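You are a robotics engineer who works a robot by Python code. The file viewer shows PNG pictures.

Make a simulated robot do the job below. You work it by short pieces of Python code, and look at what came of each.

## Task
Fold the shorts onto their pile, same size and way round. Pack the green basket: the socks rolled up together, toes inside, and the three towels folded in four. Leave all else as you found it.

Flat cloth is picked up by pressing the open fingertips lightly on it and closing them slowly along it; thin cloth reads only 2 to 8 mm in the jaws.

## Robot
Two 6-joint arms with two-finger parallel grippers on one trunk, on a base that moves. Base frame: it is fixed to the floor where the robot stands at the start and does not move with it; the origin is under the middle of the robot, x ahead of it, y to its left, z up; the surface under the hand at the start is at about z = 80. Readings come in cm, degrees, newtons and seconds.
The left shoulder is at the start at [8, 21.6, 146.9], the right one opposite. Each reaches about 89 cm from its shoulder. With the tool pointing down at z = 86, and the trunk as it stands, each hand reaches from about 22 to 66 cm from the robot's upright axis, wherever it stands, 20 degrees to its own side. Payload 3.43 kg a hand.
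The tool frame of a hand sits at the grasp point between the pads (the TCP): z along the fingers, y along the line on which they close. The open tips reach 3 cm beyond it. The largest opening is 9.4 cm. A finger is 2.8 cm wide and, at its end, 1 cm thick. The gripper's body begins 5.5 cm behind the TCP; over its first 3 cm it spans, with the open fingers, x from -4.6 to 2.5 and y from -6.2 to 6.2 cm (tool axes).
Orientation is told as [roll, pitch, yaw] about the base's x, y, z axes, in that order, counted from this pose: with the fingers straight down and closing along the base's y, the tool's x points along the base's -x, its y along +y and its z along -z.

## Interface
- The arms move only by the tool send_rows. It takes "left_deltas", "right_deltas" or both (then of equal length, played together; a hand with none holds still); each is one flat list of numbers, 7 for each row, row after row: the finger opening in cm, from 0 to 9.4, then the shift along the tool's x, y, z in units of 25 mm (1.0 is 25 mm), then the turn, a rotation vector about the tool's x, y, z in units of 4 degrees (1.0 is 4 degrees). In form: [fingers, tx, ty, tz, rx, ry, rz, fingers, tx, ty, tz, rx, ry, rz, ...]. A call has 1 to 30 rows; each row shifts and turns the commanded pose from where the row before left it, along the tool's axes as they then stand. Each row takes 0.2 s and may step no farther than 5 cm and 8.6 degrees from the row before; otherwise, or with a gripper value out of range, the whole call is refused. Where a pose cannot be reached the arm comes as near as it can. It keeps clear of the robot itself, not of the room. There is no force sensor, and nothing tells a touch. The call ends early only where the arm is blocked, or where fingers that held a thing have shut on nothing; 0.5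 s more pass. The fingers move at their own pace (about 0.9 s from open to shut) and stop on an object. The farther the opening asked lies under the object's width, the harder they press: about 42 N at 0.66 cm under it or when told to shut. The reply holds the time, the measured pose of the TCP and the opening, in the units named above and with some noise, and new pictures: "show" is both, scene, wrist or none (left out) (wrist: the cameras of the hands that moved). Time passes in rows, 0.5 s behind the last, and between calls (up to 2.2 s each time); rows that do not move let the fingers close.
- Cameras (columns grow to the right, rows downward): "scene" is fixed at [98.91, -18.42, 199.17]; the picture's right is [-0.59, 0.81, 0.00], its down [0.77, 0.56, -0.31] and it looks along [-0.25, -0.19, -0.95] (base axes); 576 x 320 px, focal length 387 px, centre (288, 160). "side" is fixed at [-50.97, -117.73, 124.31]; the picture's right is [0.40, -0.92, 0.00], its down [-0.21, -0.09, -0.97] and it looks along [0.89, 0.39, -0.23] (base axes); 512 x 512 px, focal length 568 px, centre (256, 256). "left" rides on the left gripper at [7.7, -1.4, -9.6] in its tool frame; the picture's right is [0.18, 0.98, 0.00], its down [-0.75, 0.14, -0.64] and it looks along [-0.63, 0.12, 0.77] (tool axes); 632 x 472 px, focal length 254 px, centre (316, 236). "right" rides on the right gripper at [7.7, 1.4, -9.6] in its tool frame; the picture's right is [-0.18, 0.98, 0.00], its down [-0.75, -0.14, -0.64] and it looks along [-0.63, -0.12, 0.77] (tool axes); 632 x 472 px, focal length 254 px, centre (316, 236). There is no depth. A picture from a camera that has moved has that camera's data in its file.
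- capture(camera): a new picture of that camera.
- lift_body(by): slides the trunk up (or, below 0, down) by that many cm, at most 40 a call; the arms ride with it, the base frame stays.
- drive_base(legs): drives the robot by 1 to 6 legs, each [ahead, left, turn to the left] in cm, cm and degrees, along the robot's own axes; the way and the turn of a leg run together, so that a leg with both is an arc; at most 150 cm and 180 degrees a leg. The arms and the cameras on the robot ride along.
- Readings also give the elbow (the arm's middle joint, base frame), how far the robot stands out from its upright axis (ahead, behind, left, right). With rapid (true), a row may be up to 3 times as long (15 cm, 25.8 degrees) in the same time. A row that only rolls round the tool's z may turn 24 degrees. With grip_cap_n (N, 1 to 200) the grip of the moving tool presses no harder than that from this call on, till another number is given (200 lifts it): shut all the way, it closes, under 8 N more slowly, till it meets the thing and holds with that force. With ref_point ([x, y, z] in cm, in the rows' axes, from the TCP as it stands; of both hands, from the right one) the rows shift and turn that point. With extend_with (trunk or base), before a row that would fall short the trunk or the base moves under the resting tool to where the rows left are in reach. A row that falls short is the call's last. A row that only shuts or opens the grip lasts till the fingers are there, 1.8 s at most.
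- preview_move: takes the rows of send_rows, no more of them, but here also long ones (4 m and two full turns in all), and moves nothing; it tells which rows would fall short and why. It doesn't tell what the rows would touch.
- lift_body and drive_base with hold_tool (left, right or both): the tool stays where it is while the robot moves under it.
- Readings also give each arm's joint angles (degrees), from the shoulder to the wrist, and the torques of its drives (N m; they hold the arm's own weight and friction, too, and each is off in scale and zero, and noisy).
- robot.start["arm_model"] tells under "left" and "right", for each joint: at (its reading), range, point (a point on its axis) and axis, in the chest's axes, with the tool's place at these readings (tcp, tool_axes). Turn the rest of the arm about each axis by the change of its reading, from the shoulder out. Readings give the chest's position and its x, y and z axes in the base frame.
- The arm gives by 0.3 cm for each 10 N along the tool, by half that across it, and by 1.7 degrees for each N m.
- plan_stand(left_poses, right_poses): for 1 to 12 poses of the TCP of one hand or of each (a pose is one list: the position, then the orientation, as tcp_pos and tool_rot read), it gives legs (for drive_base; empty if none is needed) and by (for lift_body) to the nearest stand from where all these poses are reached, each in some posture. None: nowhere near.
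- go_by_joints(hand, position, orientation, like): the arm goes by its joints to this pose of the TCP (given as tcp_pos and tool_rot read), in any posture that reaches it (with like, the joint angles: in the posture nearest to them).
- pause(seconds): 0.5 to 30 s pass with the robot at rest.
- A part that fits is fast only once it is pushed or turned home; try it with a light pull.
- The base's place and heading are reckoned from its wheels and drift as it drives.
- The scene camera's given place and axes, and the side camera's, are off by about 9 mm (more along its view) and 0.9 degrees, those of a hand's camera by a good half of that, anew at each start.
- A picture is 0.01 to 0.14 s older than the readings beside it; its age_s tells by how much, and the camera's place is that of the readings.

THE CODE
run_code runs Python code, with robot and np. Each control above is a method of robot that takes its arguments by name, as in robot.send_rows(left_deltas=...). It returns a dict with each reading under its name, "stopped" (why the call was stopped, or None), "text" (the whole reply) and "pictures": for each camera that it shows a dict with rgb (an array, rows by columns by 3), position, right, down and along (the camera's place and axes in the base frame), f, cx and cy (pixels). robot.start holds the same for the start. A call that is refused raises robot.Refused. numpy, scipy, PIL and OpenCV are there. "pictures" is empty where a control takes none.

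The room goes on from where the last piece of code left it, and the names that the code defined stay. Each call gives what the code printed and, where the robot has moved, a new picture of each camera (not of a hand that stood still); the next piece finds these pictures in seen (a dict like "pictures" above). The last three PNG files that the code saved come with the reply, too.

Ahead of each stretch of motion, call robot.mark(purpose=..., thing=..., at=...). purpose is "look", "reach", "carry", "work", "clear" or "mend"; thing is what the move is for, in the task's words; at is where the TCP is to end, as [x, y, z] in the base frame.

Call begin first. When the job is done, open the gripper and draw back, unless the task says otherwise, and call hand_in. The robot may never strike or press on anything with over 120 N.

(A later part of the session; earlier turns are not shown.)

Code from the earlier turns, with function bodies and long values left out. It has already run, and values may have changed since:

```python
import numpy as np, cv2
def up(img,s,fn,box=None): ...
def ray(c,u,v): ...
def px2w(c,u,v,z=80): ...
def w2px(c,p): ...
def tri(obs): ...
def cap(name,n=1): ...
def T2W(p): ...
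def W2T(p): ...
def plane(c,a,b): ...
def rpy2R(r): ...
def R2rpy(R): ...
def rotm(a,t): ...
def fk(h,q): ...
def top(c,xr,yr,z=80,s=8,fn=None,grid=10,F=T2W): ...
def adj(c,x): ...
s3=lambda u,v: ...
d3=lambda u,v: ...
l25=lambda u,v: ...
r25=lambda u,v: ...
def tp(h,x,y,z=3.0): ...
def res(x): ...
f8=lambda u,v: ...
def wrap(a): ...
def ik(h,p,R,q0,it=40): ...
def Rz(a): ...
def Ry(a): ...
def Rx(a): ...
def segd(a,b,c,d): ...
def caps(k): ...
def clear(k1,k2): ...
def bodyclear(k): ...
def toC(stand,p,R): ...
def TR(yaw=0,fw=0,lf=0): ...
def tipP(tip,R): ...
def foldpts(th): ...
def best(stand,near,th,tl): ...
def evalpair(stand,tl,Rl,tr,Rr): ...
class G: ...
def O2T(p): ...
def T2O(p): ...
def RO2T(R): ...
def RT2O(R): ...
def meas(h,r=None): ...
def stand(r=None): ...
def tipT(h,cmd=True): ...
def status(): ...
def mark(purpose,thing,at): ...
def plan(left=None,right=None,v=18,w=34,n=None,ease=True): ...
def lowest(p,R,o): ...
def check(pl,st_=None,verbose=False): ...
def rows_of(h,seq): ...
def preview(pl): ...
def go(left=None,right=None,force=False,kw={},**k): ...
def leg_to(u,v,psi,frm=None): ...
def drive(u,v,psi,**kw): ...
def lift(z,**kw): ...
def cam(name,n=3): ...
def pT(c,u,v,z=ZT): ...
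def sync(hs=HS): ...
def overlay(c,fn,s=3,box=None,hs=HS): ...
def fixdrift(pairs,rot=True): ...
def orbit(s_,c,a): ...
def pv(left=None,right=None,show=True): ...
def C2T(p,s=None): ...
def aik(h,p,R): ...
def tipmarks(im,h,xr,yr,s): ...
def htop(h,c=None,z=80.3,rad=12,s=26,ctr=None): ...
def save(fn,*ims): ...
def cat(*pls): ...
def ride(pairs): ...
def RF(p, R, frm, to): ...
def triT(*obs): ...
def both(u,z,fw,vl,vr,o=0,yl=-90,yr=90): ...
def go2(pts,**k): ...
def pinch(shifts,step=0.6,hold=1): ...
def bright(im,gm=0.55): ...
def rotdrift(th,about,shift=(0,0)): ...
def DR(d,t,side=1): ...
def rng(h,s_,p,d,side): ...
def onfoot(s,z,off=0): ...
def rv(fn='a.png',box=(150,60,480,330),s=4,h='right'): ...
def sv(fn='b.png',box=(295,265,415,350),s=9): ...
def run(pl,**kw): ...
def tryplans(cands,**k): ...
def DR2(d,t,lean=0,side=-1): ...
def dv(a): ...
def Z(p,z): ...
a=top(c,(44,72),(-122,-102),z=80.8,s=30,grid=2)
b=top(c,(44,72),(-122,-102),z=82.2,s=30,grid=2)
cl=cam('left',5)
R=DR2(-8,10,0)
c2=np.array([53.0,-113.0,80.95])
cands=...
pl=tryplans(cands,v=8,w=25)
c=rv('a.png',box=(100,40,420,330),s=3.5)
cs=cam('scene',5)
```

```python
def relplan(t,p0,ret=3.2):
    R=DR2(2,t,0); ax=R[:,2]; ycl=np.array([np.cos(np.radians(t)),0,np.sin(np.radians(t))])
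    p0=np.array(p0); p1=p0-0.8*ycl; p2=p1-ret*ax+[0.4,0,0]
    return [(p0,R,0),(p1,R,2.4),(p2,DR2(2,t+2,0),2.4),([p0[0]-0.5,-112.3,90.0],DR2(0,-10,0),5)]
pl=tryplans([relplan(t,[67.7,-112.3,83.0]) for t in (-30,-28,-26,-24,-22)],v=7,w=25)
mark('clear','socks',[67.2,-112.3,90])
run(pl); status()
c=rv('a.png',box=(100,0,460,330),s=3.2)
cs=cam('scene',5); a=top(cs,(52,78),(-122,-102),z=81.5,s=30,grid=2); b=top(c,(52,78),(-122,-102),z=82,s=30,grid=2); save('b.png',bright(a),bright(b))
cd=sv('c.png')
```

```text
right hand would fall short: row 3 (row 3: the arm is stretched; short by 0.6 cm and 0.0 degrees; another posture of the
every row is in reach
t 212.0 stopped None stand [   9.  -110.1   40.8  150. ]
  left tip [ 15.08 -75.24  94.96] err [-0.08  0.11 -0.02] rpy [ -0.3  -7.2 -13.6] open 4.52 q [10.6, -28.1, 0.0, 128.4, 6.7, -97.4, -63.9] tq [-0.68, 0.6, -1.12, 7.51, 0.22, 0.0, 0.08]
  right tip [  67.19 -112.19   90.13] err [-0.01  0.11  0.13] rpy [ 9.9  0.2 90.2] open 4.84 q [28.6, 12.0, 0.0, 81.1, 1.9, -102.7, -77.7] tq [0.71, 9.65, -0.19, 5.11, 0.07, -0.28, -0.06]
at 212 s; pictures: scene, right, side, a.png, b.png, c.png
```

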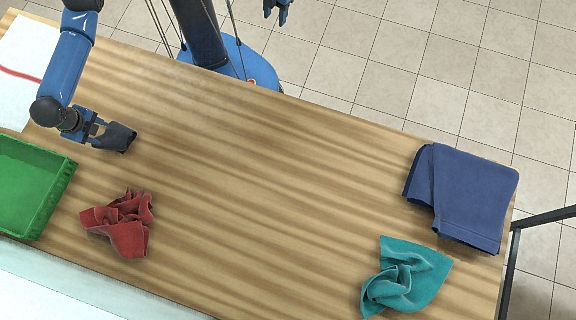

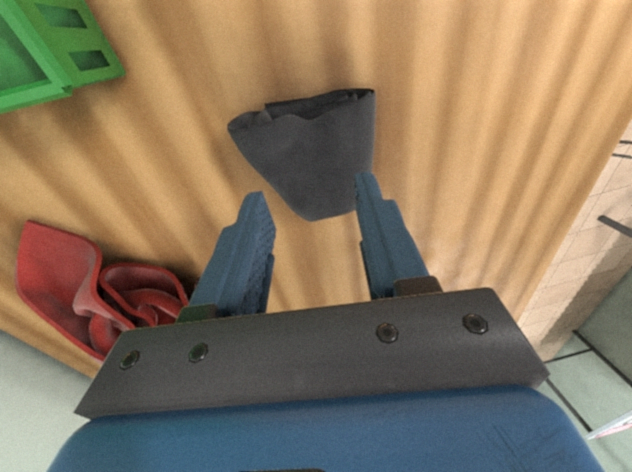

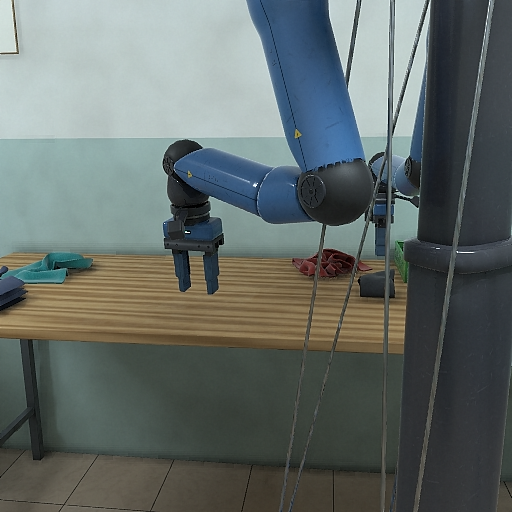

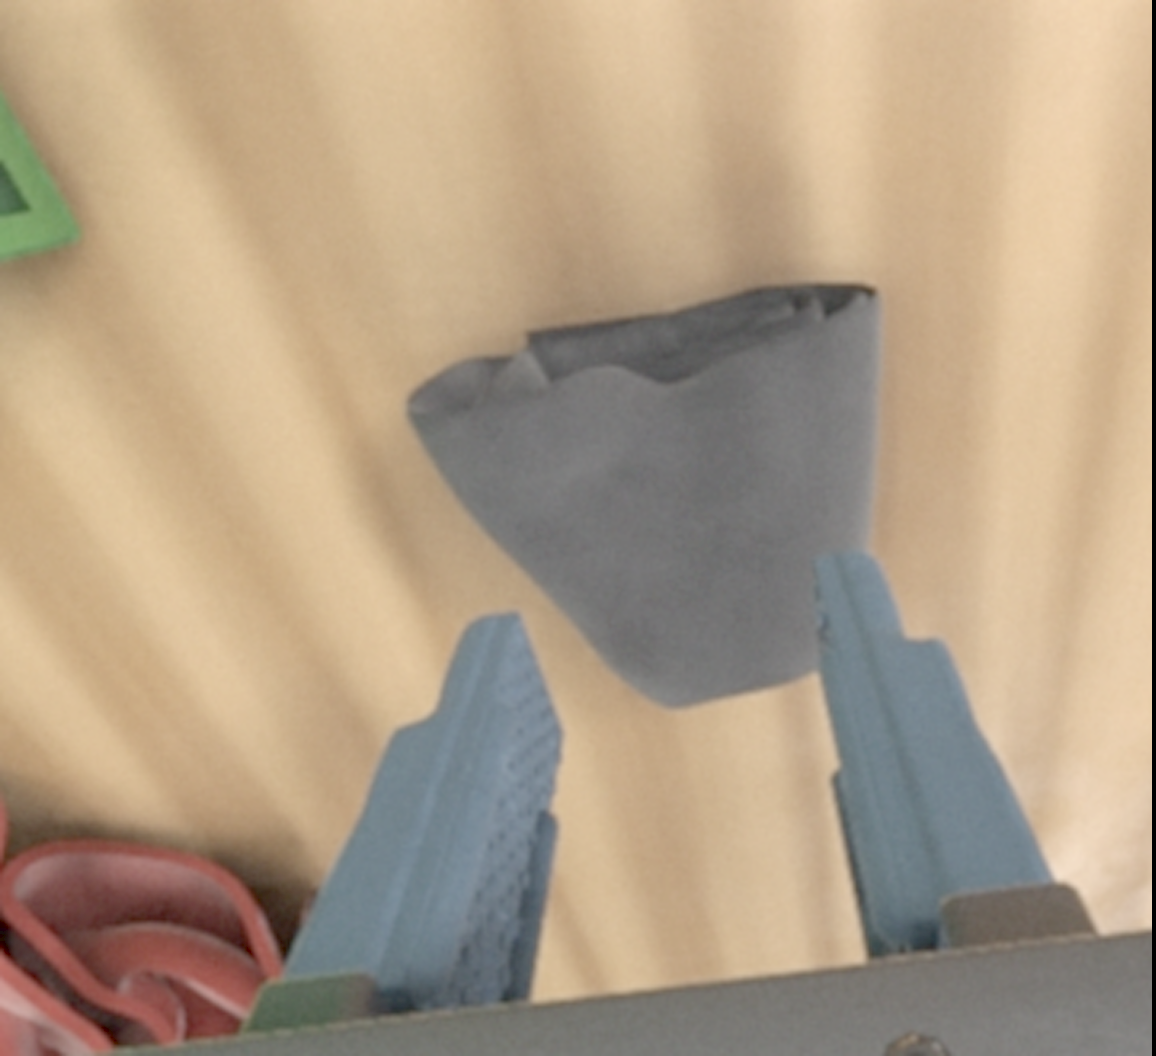

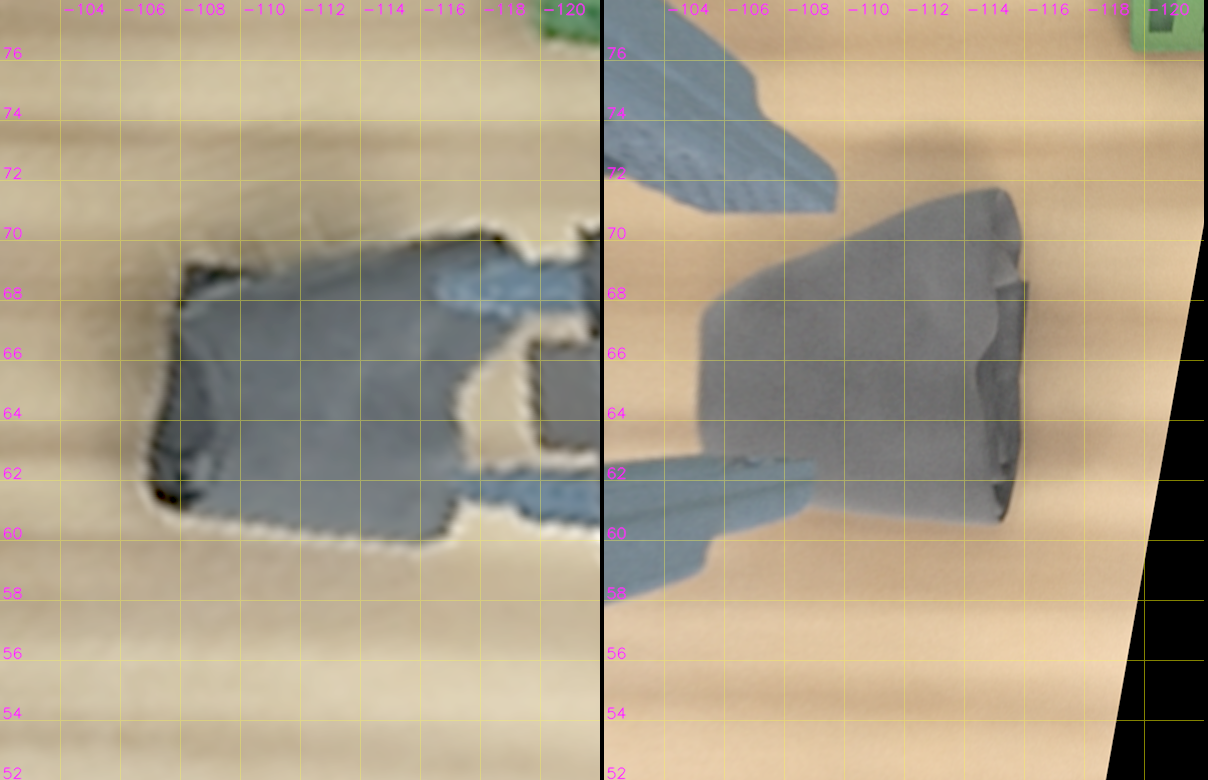

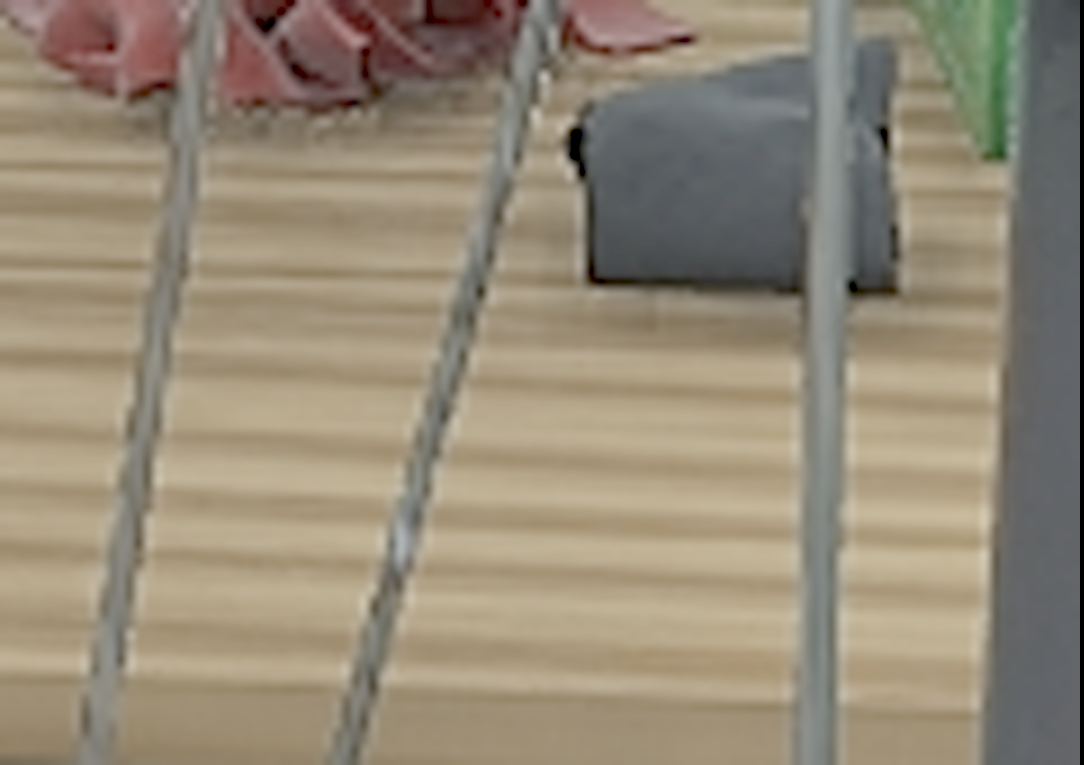

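```python
R=DR2(8,0,0); c3=np.array([65.3,-110.6,80.3])
for zc in (150,141):
    st=stand().copy(); st[3]=zc
    for p,RR in ((c3,R),([86,-128.5,81],DR2(0,6,0)),([86,-128.5,93],DR2(0,10,0))):
        q,m,k=aik('right',*toC(st,tipP(np.array(p),RR),RR)); print(zc,p,np.round(q,0),round(m,1),round(bodyclear(k),1))
mark('reach','socks',c3)
go(right=[(c3+[0,0,9],R,9.4)],v=10,w=30)
lift(stand()[3]-8.8)
c=rv('a.png',box=(100,40,500,330),s=3)
```

```text
Traceback (most recent call last):
  File "code81", line 3, in <module>
    st=stand().copy(); st[3]=zc
       ^^^^^^^^^^^^
AttributeError: 'tuple' object has no attribute 'copy'
at 212 s; pictures: none, as the robot has not moved
```

```python
R=DR2(8,0,0); c3=np.array([65.3,-110.6,80.3])
for zc in (150,141):
    st=list(stand()); st[3]=zc
    for p,RR in ((c3,R),([86,-128.5,81],DR2(0,6,0)),([86,-128.5,93],DR2(0,10,0))):
        q,m,k=aik('right',*toC(st,tipP(np.array(p),RR),RR)); print(zc,p,np.round(q,0),round(m,1),round(bodyclear(k),1))
mark('reach','socks',c3)
go(right=[(c3+[0,0,9],R,9.4)],v=10,w=30)
lift(stand()[3]-8.8)
c=rv('a.png',box=(100,40,500,330),s=3)
```

```text
150 [  65.3 -110.6   80.3] [ 24.   6.   0.  71.   0. -77. -82.] 37.7 9.9
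150 [86, -128.5, 81] [ 48.  44.   0.  13.   1. -51. -98.] -15.0 28.9
150 [86, -128.5, 93] [ 49.  31.   0.  58.   1. -78. -98.] 26.2 22.9
141 [  65.3 -110.6   80.3] [ 24.   3.   0.  91.   0. -94. -82.] 20.6 8.6
141 [86, -128.5, 81] [ 48.  36.   0.  43.   1. -73. -98.] 11.9 25.4
141 [86, -128.5, 93] [ 49.  31.   0.  74.   1. -95. -98.] 20.3 22.8
rows 5 min [margL margR arms bodyL bodyR tip elbow] [17.6 13.3 32.1 -2.   8.6  9.2 34. ] at [0 0 4 0 4 2 4] max dq 3.0
t 215.1 stopped None stand [   8.9 -110.1   40.8  141.2]
  left tip [ 15.06 -75.22  86.19] err [0. 0. 0.] rpy [ -0.3  -7.2 -13.6] open 4.52 q [10.6, -28.0, 0.0, 128.3, 6.7, -97.5, -64.0] tq [-0.72, 1.98, -0.97, 7.39, 0.17, 0.08, 0.03]
  right tip [  65.34 -110.49   80.72] err [0. 0. 0.] rpy [ 0.   0.3 98.2] open 9.4 q [24.2, 3.4, 0.0, 91.4, -0.2, -94.8, -81.6] tq [0.21, 7.64, -0.2, 5.11, -0.05, 0.32, -0.01]
at 216 s; pictures: scene, right, left, side, a.png
```

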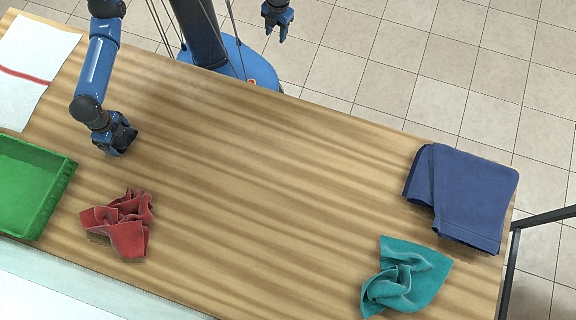

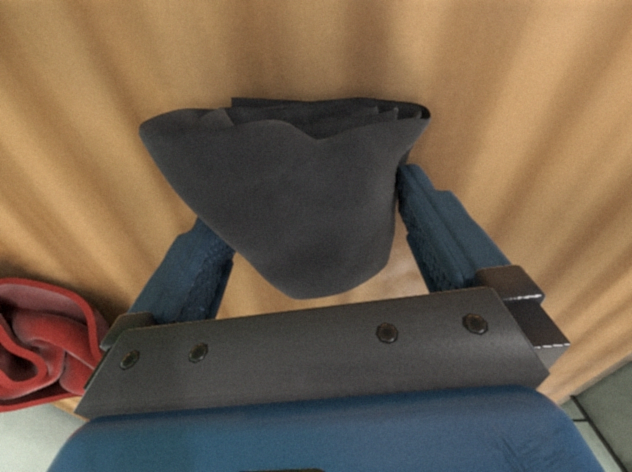

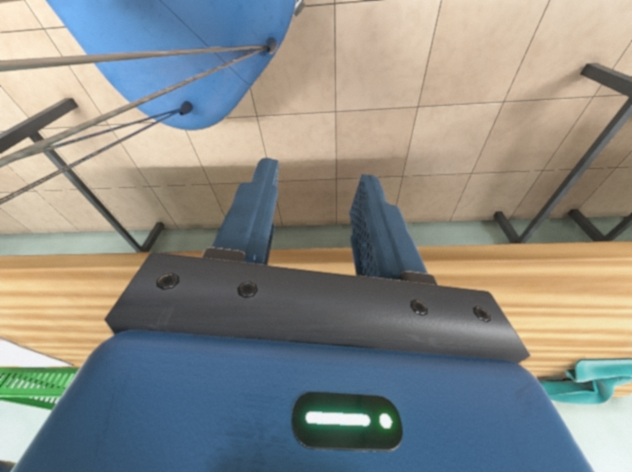

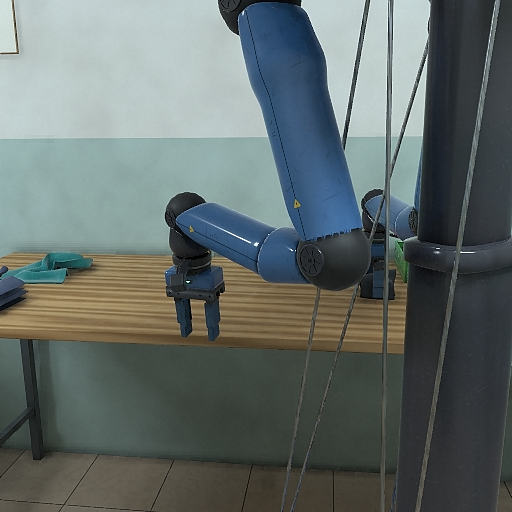

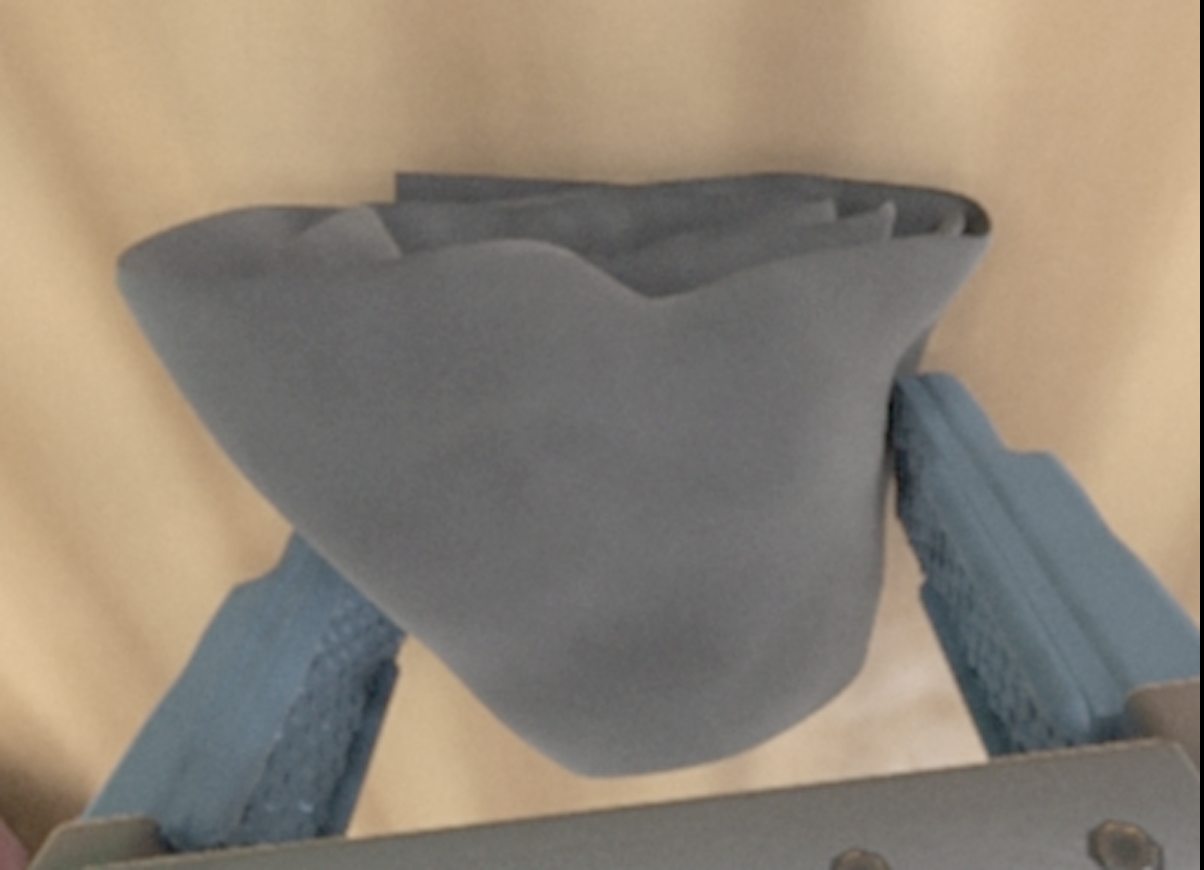

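```python
p,R=tipT('right'); print(p)
pl={'right':[(p+np.array([0,0,-0.45])*min(1,(i+1)/3),R,9.4-(9.4-4.2)*(i+1)/7) for i in range(7)]}
mark('reach','socks',p)
run(pl); status()
c=rv('a.png',box=(100,40,500,330),s=3)
cs=cam('scene',5); a=top(cs,(52,78),(-122,-102),z=82,s=30,grid=2); save('b.png',bright(a))
```

```text
[  65.33889077 -110.48673607   80.72004112]
t 218.5 stopped None stand [   8.8 -110.1   40.8  141.2]
  left tip [ 15.02 -75.22  86.15] err [-0.04 -0.   -0.04] rpy [ -0.3  -7.3 -13.6] open 4.52 q [10.6, -28.0, 0.0, 128.2, 6.7, -97.4, -64.0] tq [-1.26, 1.3, -0.94, 7.36, 0.17, 0.05, 0.14]
  right tip [  65.32 -110.52   80.53] err [-0.01 -0.03  0.26] rpy [ 0.3  0.3 97.9] open 4.08 q [24.2, 3.7, 0.0, 90.6, -0.2, -94.7, -81.4] tq [0.1, 6.08, -0.33, 4.01, 0.04, 1.0, -0.05]
at 219 s; pictures: scene, right, side, a.png, b.png
```

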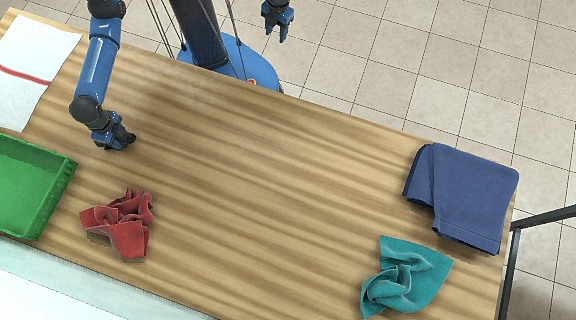

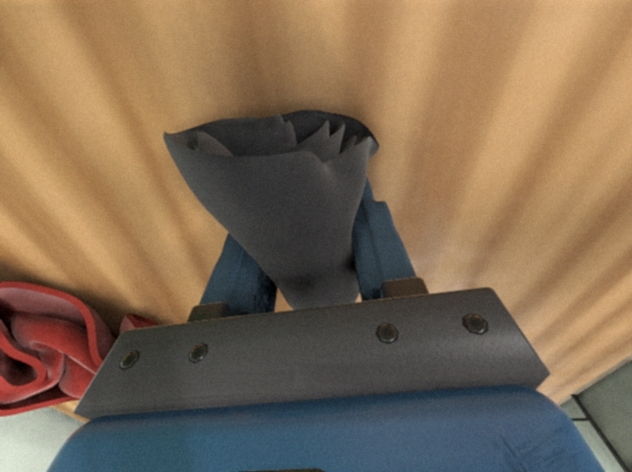

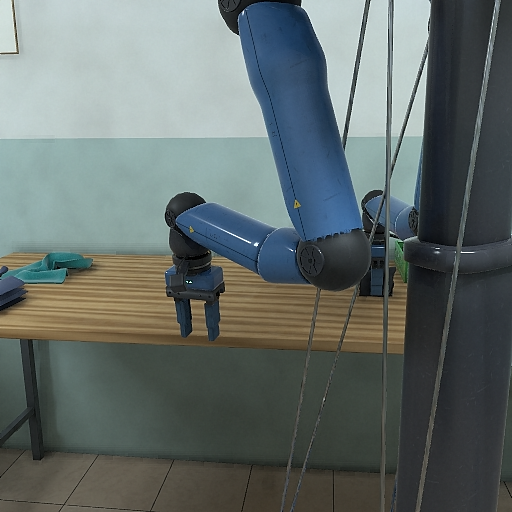

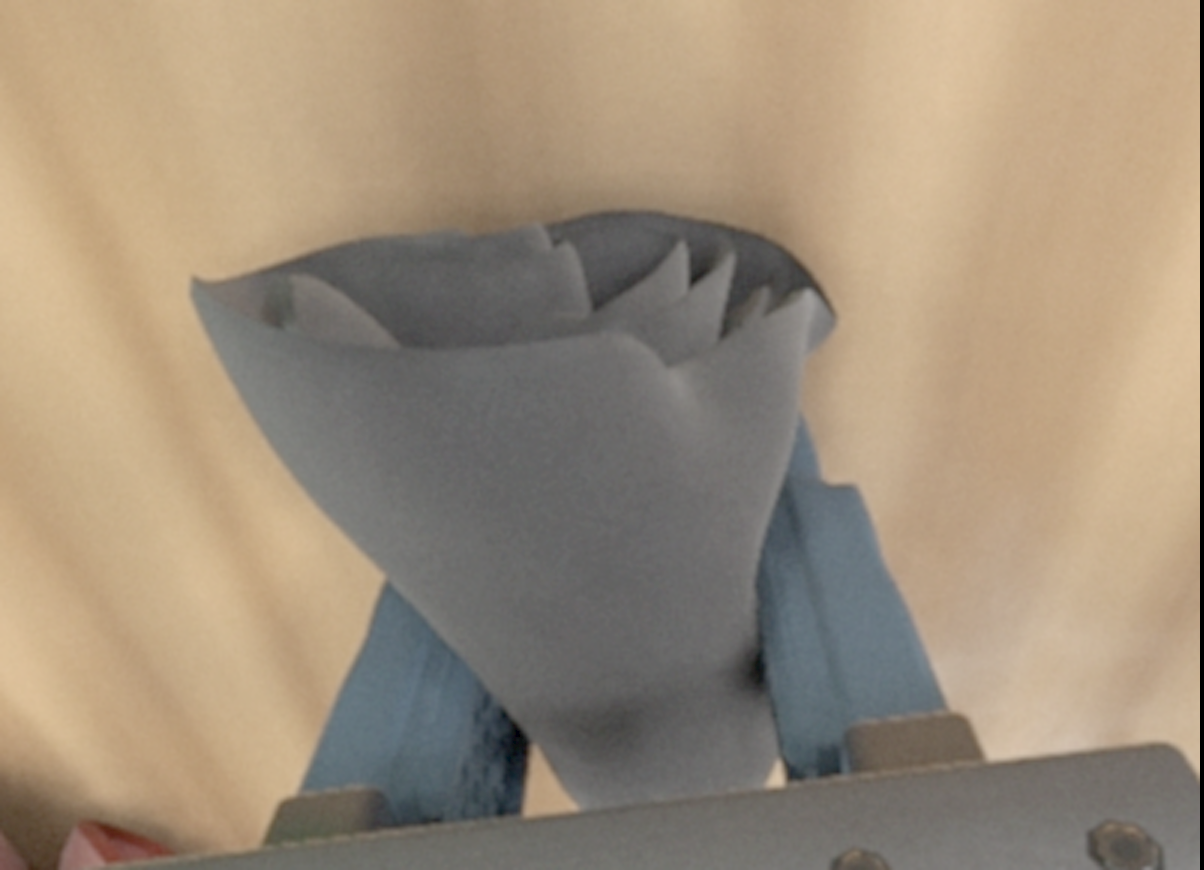

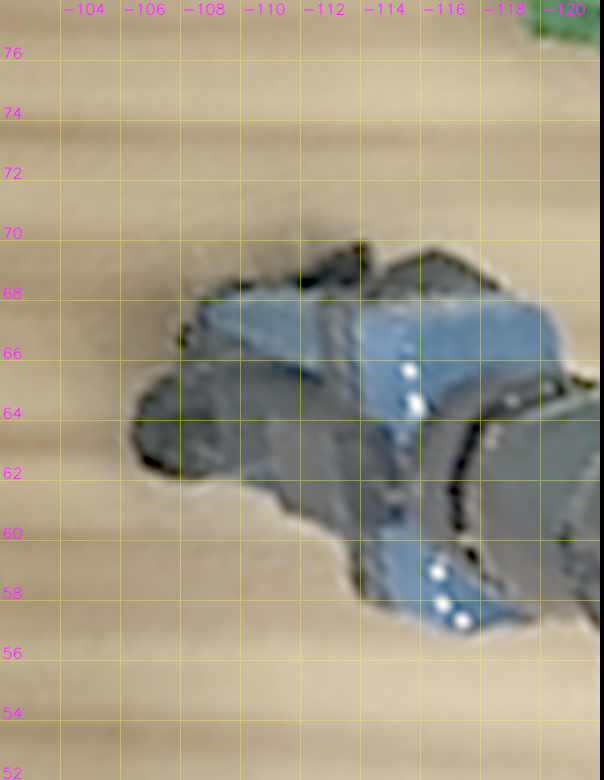

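```python
p,R=tipT('right')
mark('carry','socks',[85.5,-128,81])
go(right=[(p+[0,0,3.5],R,4.0),([68.5,-113.5,91.5],DR2(5,2,0),4.0)],v=9,w=25); status()
c=cam('right'); save('a.png',bright(cv2.resize(c['rgb'],None,fx=2,fy=2,interpolation=cv2.INTER_CUBIC)))
cd=sv('c.png',box=(320,240,440,325))
```

```text
rows 9 min [margL margR arms bodyL bodyR tip elbow] [17.6  3.8 32.1 -2.   8.7  0.9 25.3] at [0 8 1 0 1 0 1] max dq 3.0
t 221.2 stopped None stand [   9.  -110.1   40.8  141.2]
  left tip [ 15.09 -75.21  86.15] err [ 0.03  0.01 -0.04] rpy [ -0.3  -7.2 -13.6] open 4.52 q [10.6, -28.0, 0.0, 128.2, 6.7, -97.4, -64.0] tq [-1.22, 1.28, -0.69, 7.65, 0.14, -0.01, 0.11]
  right tip [  68.49 -113.61   91.44] err [-0.01 -0.11 -0.06] rpy [-2.1  0.  95.1] open 4.03 q [29.8, 7.9, 0.0, 105.4, -0.2, -111.2, -84.2] tq [0.74, 8.65, -0.21, 5.63, -0.04, -0.08, -0.05]
at 223 s; pictures: scene, right, side, a.png, c.png
```

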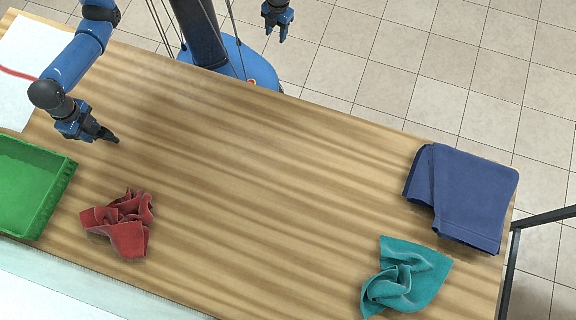

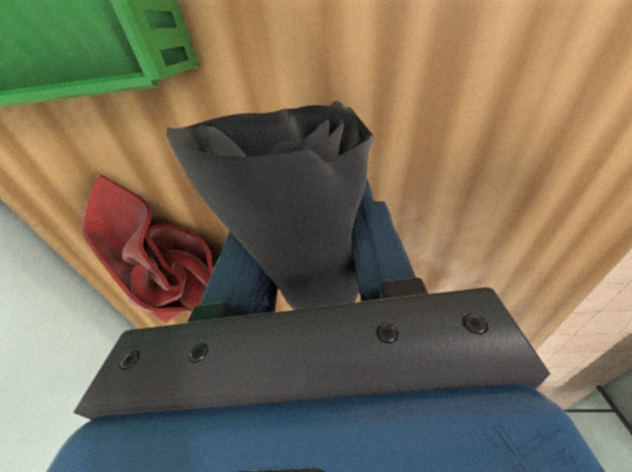

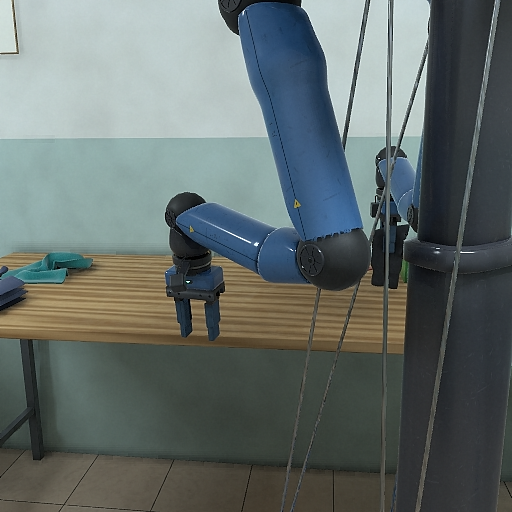

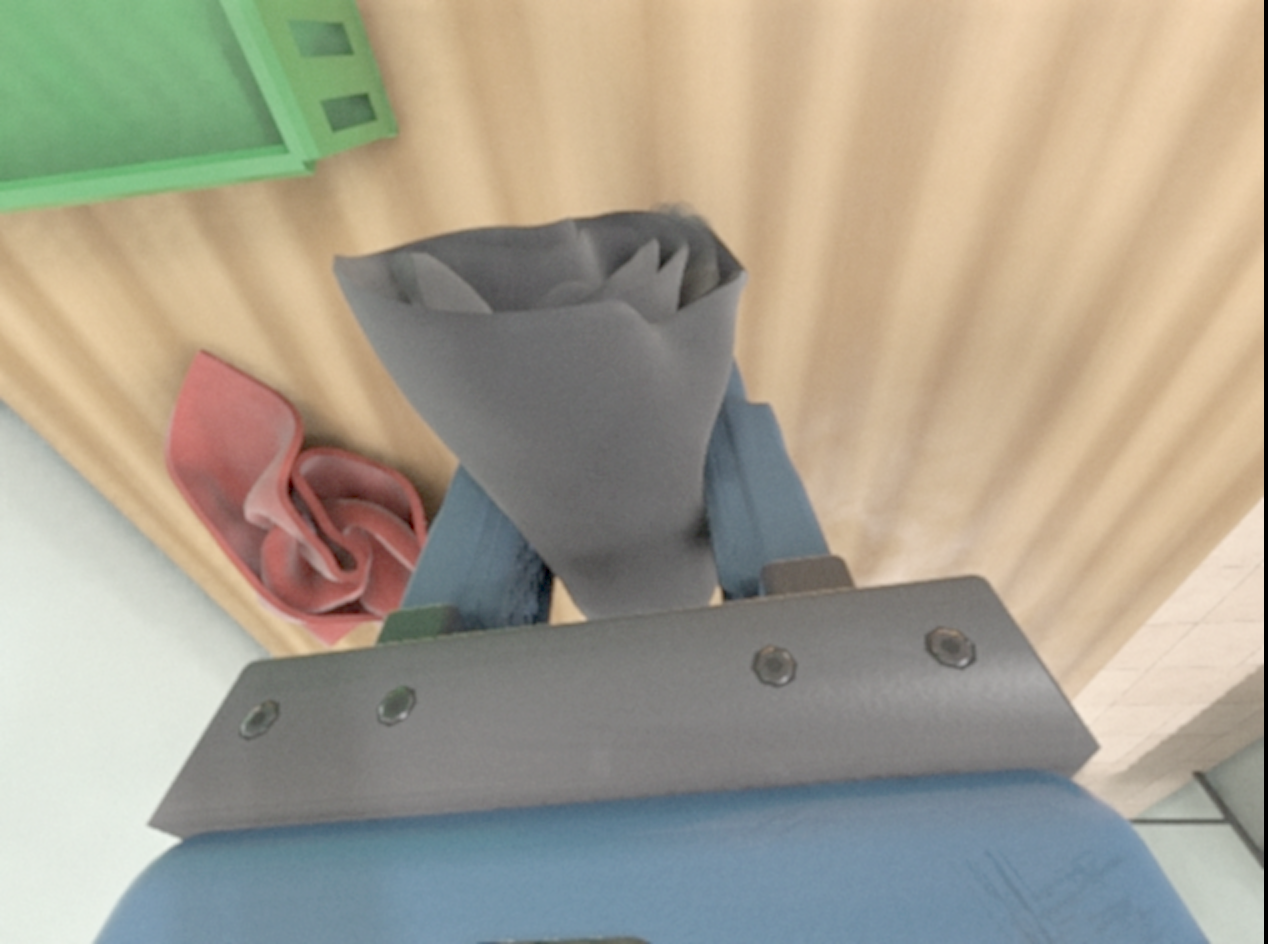

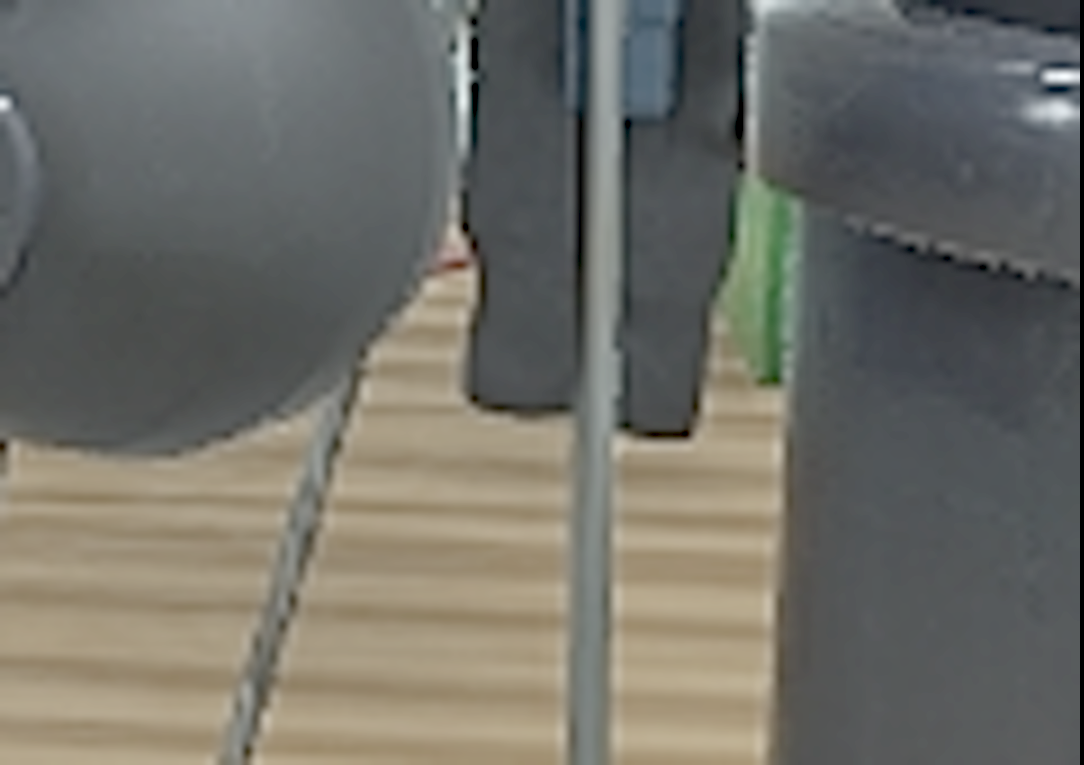

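```python
print('bottom corner',pT(c,397/2,137/2,80),'rim',pT(c,312/2,172/2,86.7), 'rim far',pT(c,0,211/2,86.7))
def zat(cd,px,py,u):
    a=pT(cd,px,py,80); b=pT(cd,px,py,90); t=(u-a[0])/(b[0]-a[0]); return a+t*(b-a)
print(zat(cd,320+660/9,240+435/9,66.5),zat(cd,320+520/9,240+412/9,66.5),zat(cd,320+640/9,240+120/9,65.5))
cs=cam('scene',5)
a=top(cs,(72,108),(-150,-112),z=86.7,s=18,grid=2); b=top(cs,(72,108),(-150,-112),z=80.3,s=18,grid=2); save('b.png',a,b)
cr0=c
```

```text
bottom corner [  77.35241044 -119.44629042   80.        ] rim [  77.27541842 -119.38663977   86.7       ] rim far [  87.70434989 -119.30671058   86.7       ]
[  66.5        -116.51798256   81.06767395] [  66.5        -112.4220405    81.66916773] [  65.5        -115.40756611   90.85734118]
at 227 s; pictures: b.png
```

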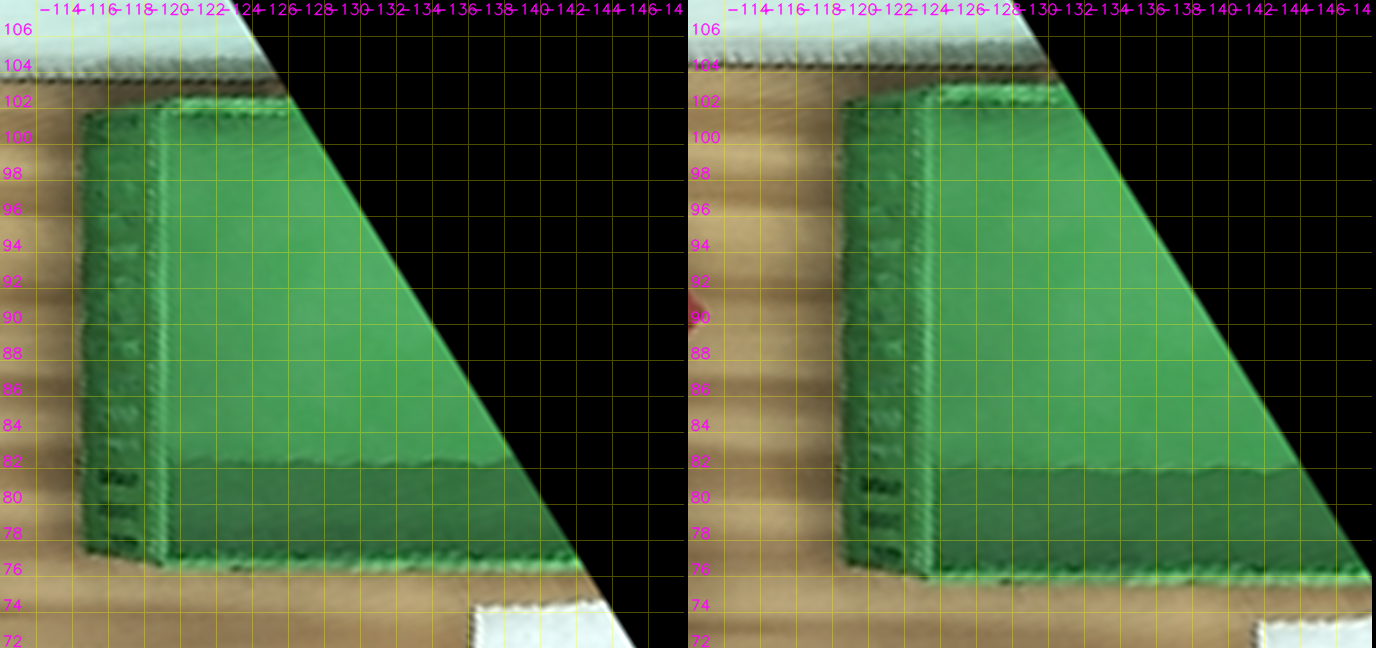

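```python
mark('carry','socks',[95,-125.2,91.3])
go(right=[([72.5,-116,96.5],DR2(3,12,0),4.0),([80,-121,98.3],DR2(1,14,0),4.0),([90,-124.8,97.8],DR2(0,16,0),4.0),([94.3,-125.2,94.8],DR2(0,16,0),4.0),([95,-125.2,91.3],DR2(0,15,0),4.0)],v=12,w=25); status()
c=cam('right'); save('a.png',bright(cv2.resize(c['rgb'],None,fx=2,fy=2,interpolation=cv2.INTER_CUBIC)))
cs=cam('scene',5); save('b.png',bright(cv2.resize(cs['rgb'][100:280,0:180],None,fx=6,fy=6,interpolation=cv2.INTER_CUBIC)))
```

```text
rows 17 min [margL margR arms bodyL bodyR tip elbow] [17.6  4.  32.1 -2.1 11.  10.5 25.8] at [ 0  0  0  0  0 16  0] max dq 9.0
t 231.2 stopped None stand [   9.  -110.1   40.8  141.2]
  left tip [ 15.09 -75.22  86.15] err [ 0.03  0.   -0.04] rpy [ -0.3  -7.2 -13.6] open 4.52 q [10.6, -28.0, 0.0, 128.2, 6.7, -97.4, -64.0] tq [-1.1, 1.39, -0.68, 7.76, 0.16, 0.03, 0.18]
  right tip [  94.93 -125.3    91.19] err [-0.07 -0.1  -0.11] rpy [-15.4   0.   90.1] open 4.03 q [44.7, 44.4, 0.0, 45.0, 1.2, -74.0, -94.2] tq [0.2, 15.86, -0.26, 6.09, 0.0, 0.34, 0.0]
at 232 s; pictures: scene, right, side, a.png, b.png
```

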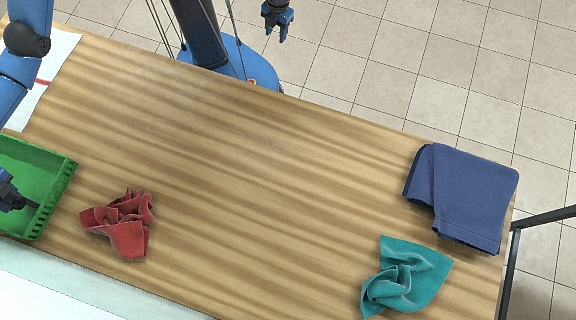

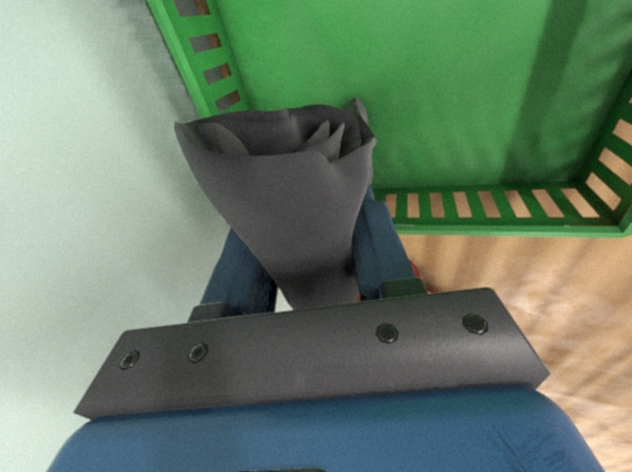

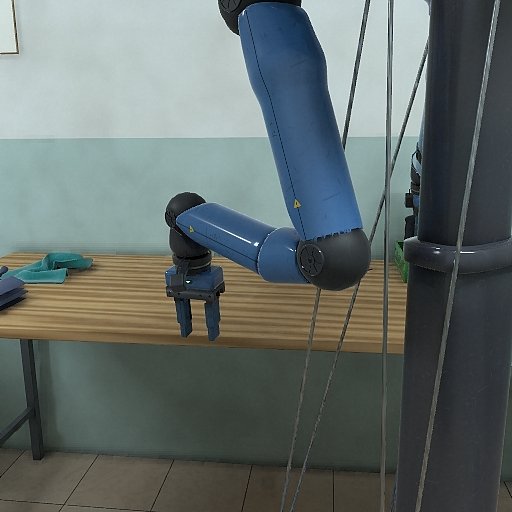

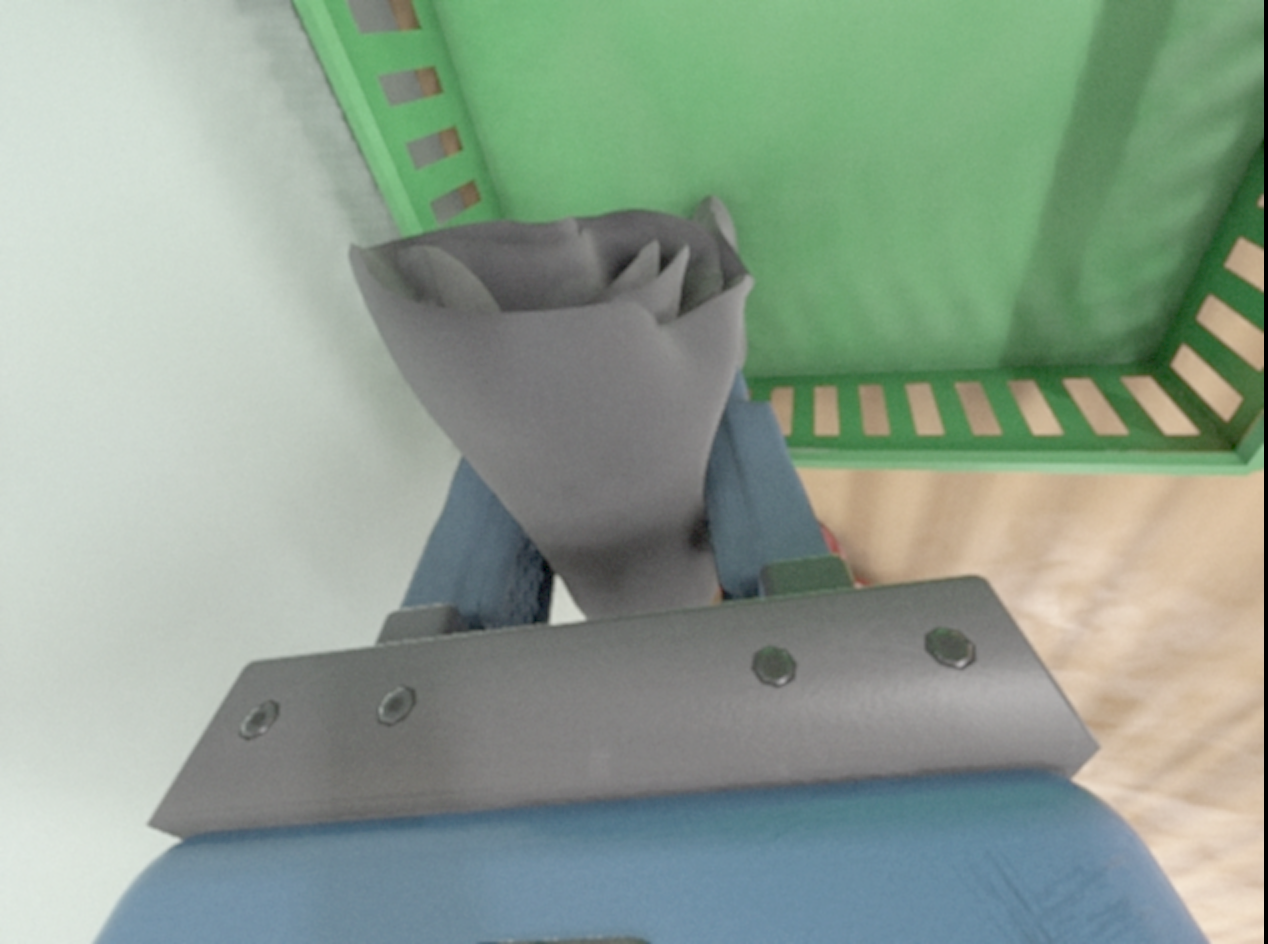

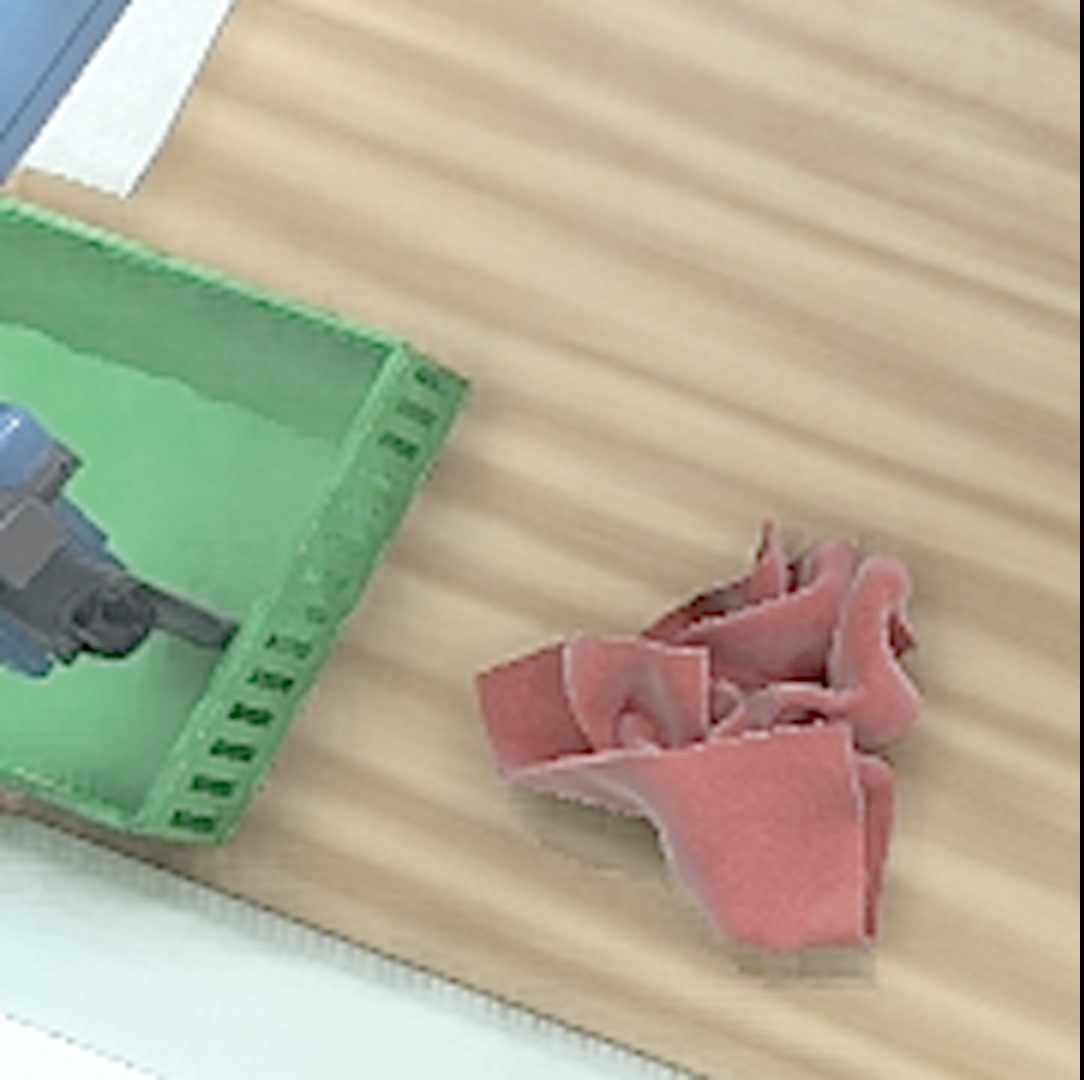

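```python
mark('carry','socks',[84.5,-125.2,81.5])
go(right=[([92.4,-125.2,90.0],DR2(0,10,0),4.0),([90.0,-125.2,88.2],DR2(0,6,0),4.0),([87.6,-125.2,85.8],DR2(0,2,0),4.0)],v=7,w=20); status()
c=rv('a.png',box=(100,0,500,330),s=3)
cs=cam('scene',5); save('b.png',bright(cv2.resize(cs['rgb'][120:250,0:110],None,fx=8,fy=8,interpolation=cv2.INTER_CUBIC)))
```

```text
rows 9 min [margL margR arms bodyL bodyR tip elbow] [17.6 11.8 32.1 -2.1 27.5  5.7 27.5] at [0 8 0 0 8 8 0] max dq 2.0
t 233.7 stopped None stand [   9.  -110.1   40.8  141.2]
  left tip [ 15.09 -75.23  86.15] err [ 0.03 -0.01 -0.04] rpy [ -0.3  -7.2 -13.6] open 4.52 q [10.6, -28.0, 0.0, 128.2, 6.7, -97.4, -64.0] tq [-0.94, 1.22, -0.64, 8.01, 0.12, 0.06, 0.1]
  right tip [  87.56 -125.25   85.68] err [-0.04 -0.05 -0.12] rpy [-2.2 -0.2 90.1] open 4.03 q [44.9, 40.8, 0.0, 43.2, 0.3, -81.7, -94.2] tq [0.03, 15.72, -0.11, 5.35, -0.03, -0.02, 0.01]
at 234 s; pictures: scene, right, side, a.png, b.png
```

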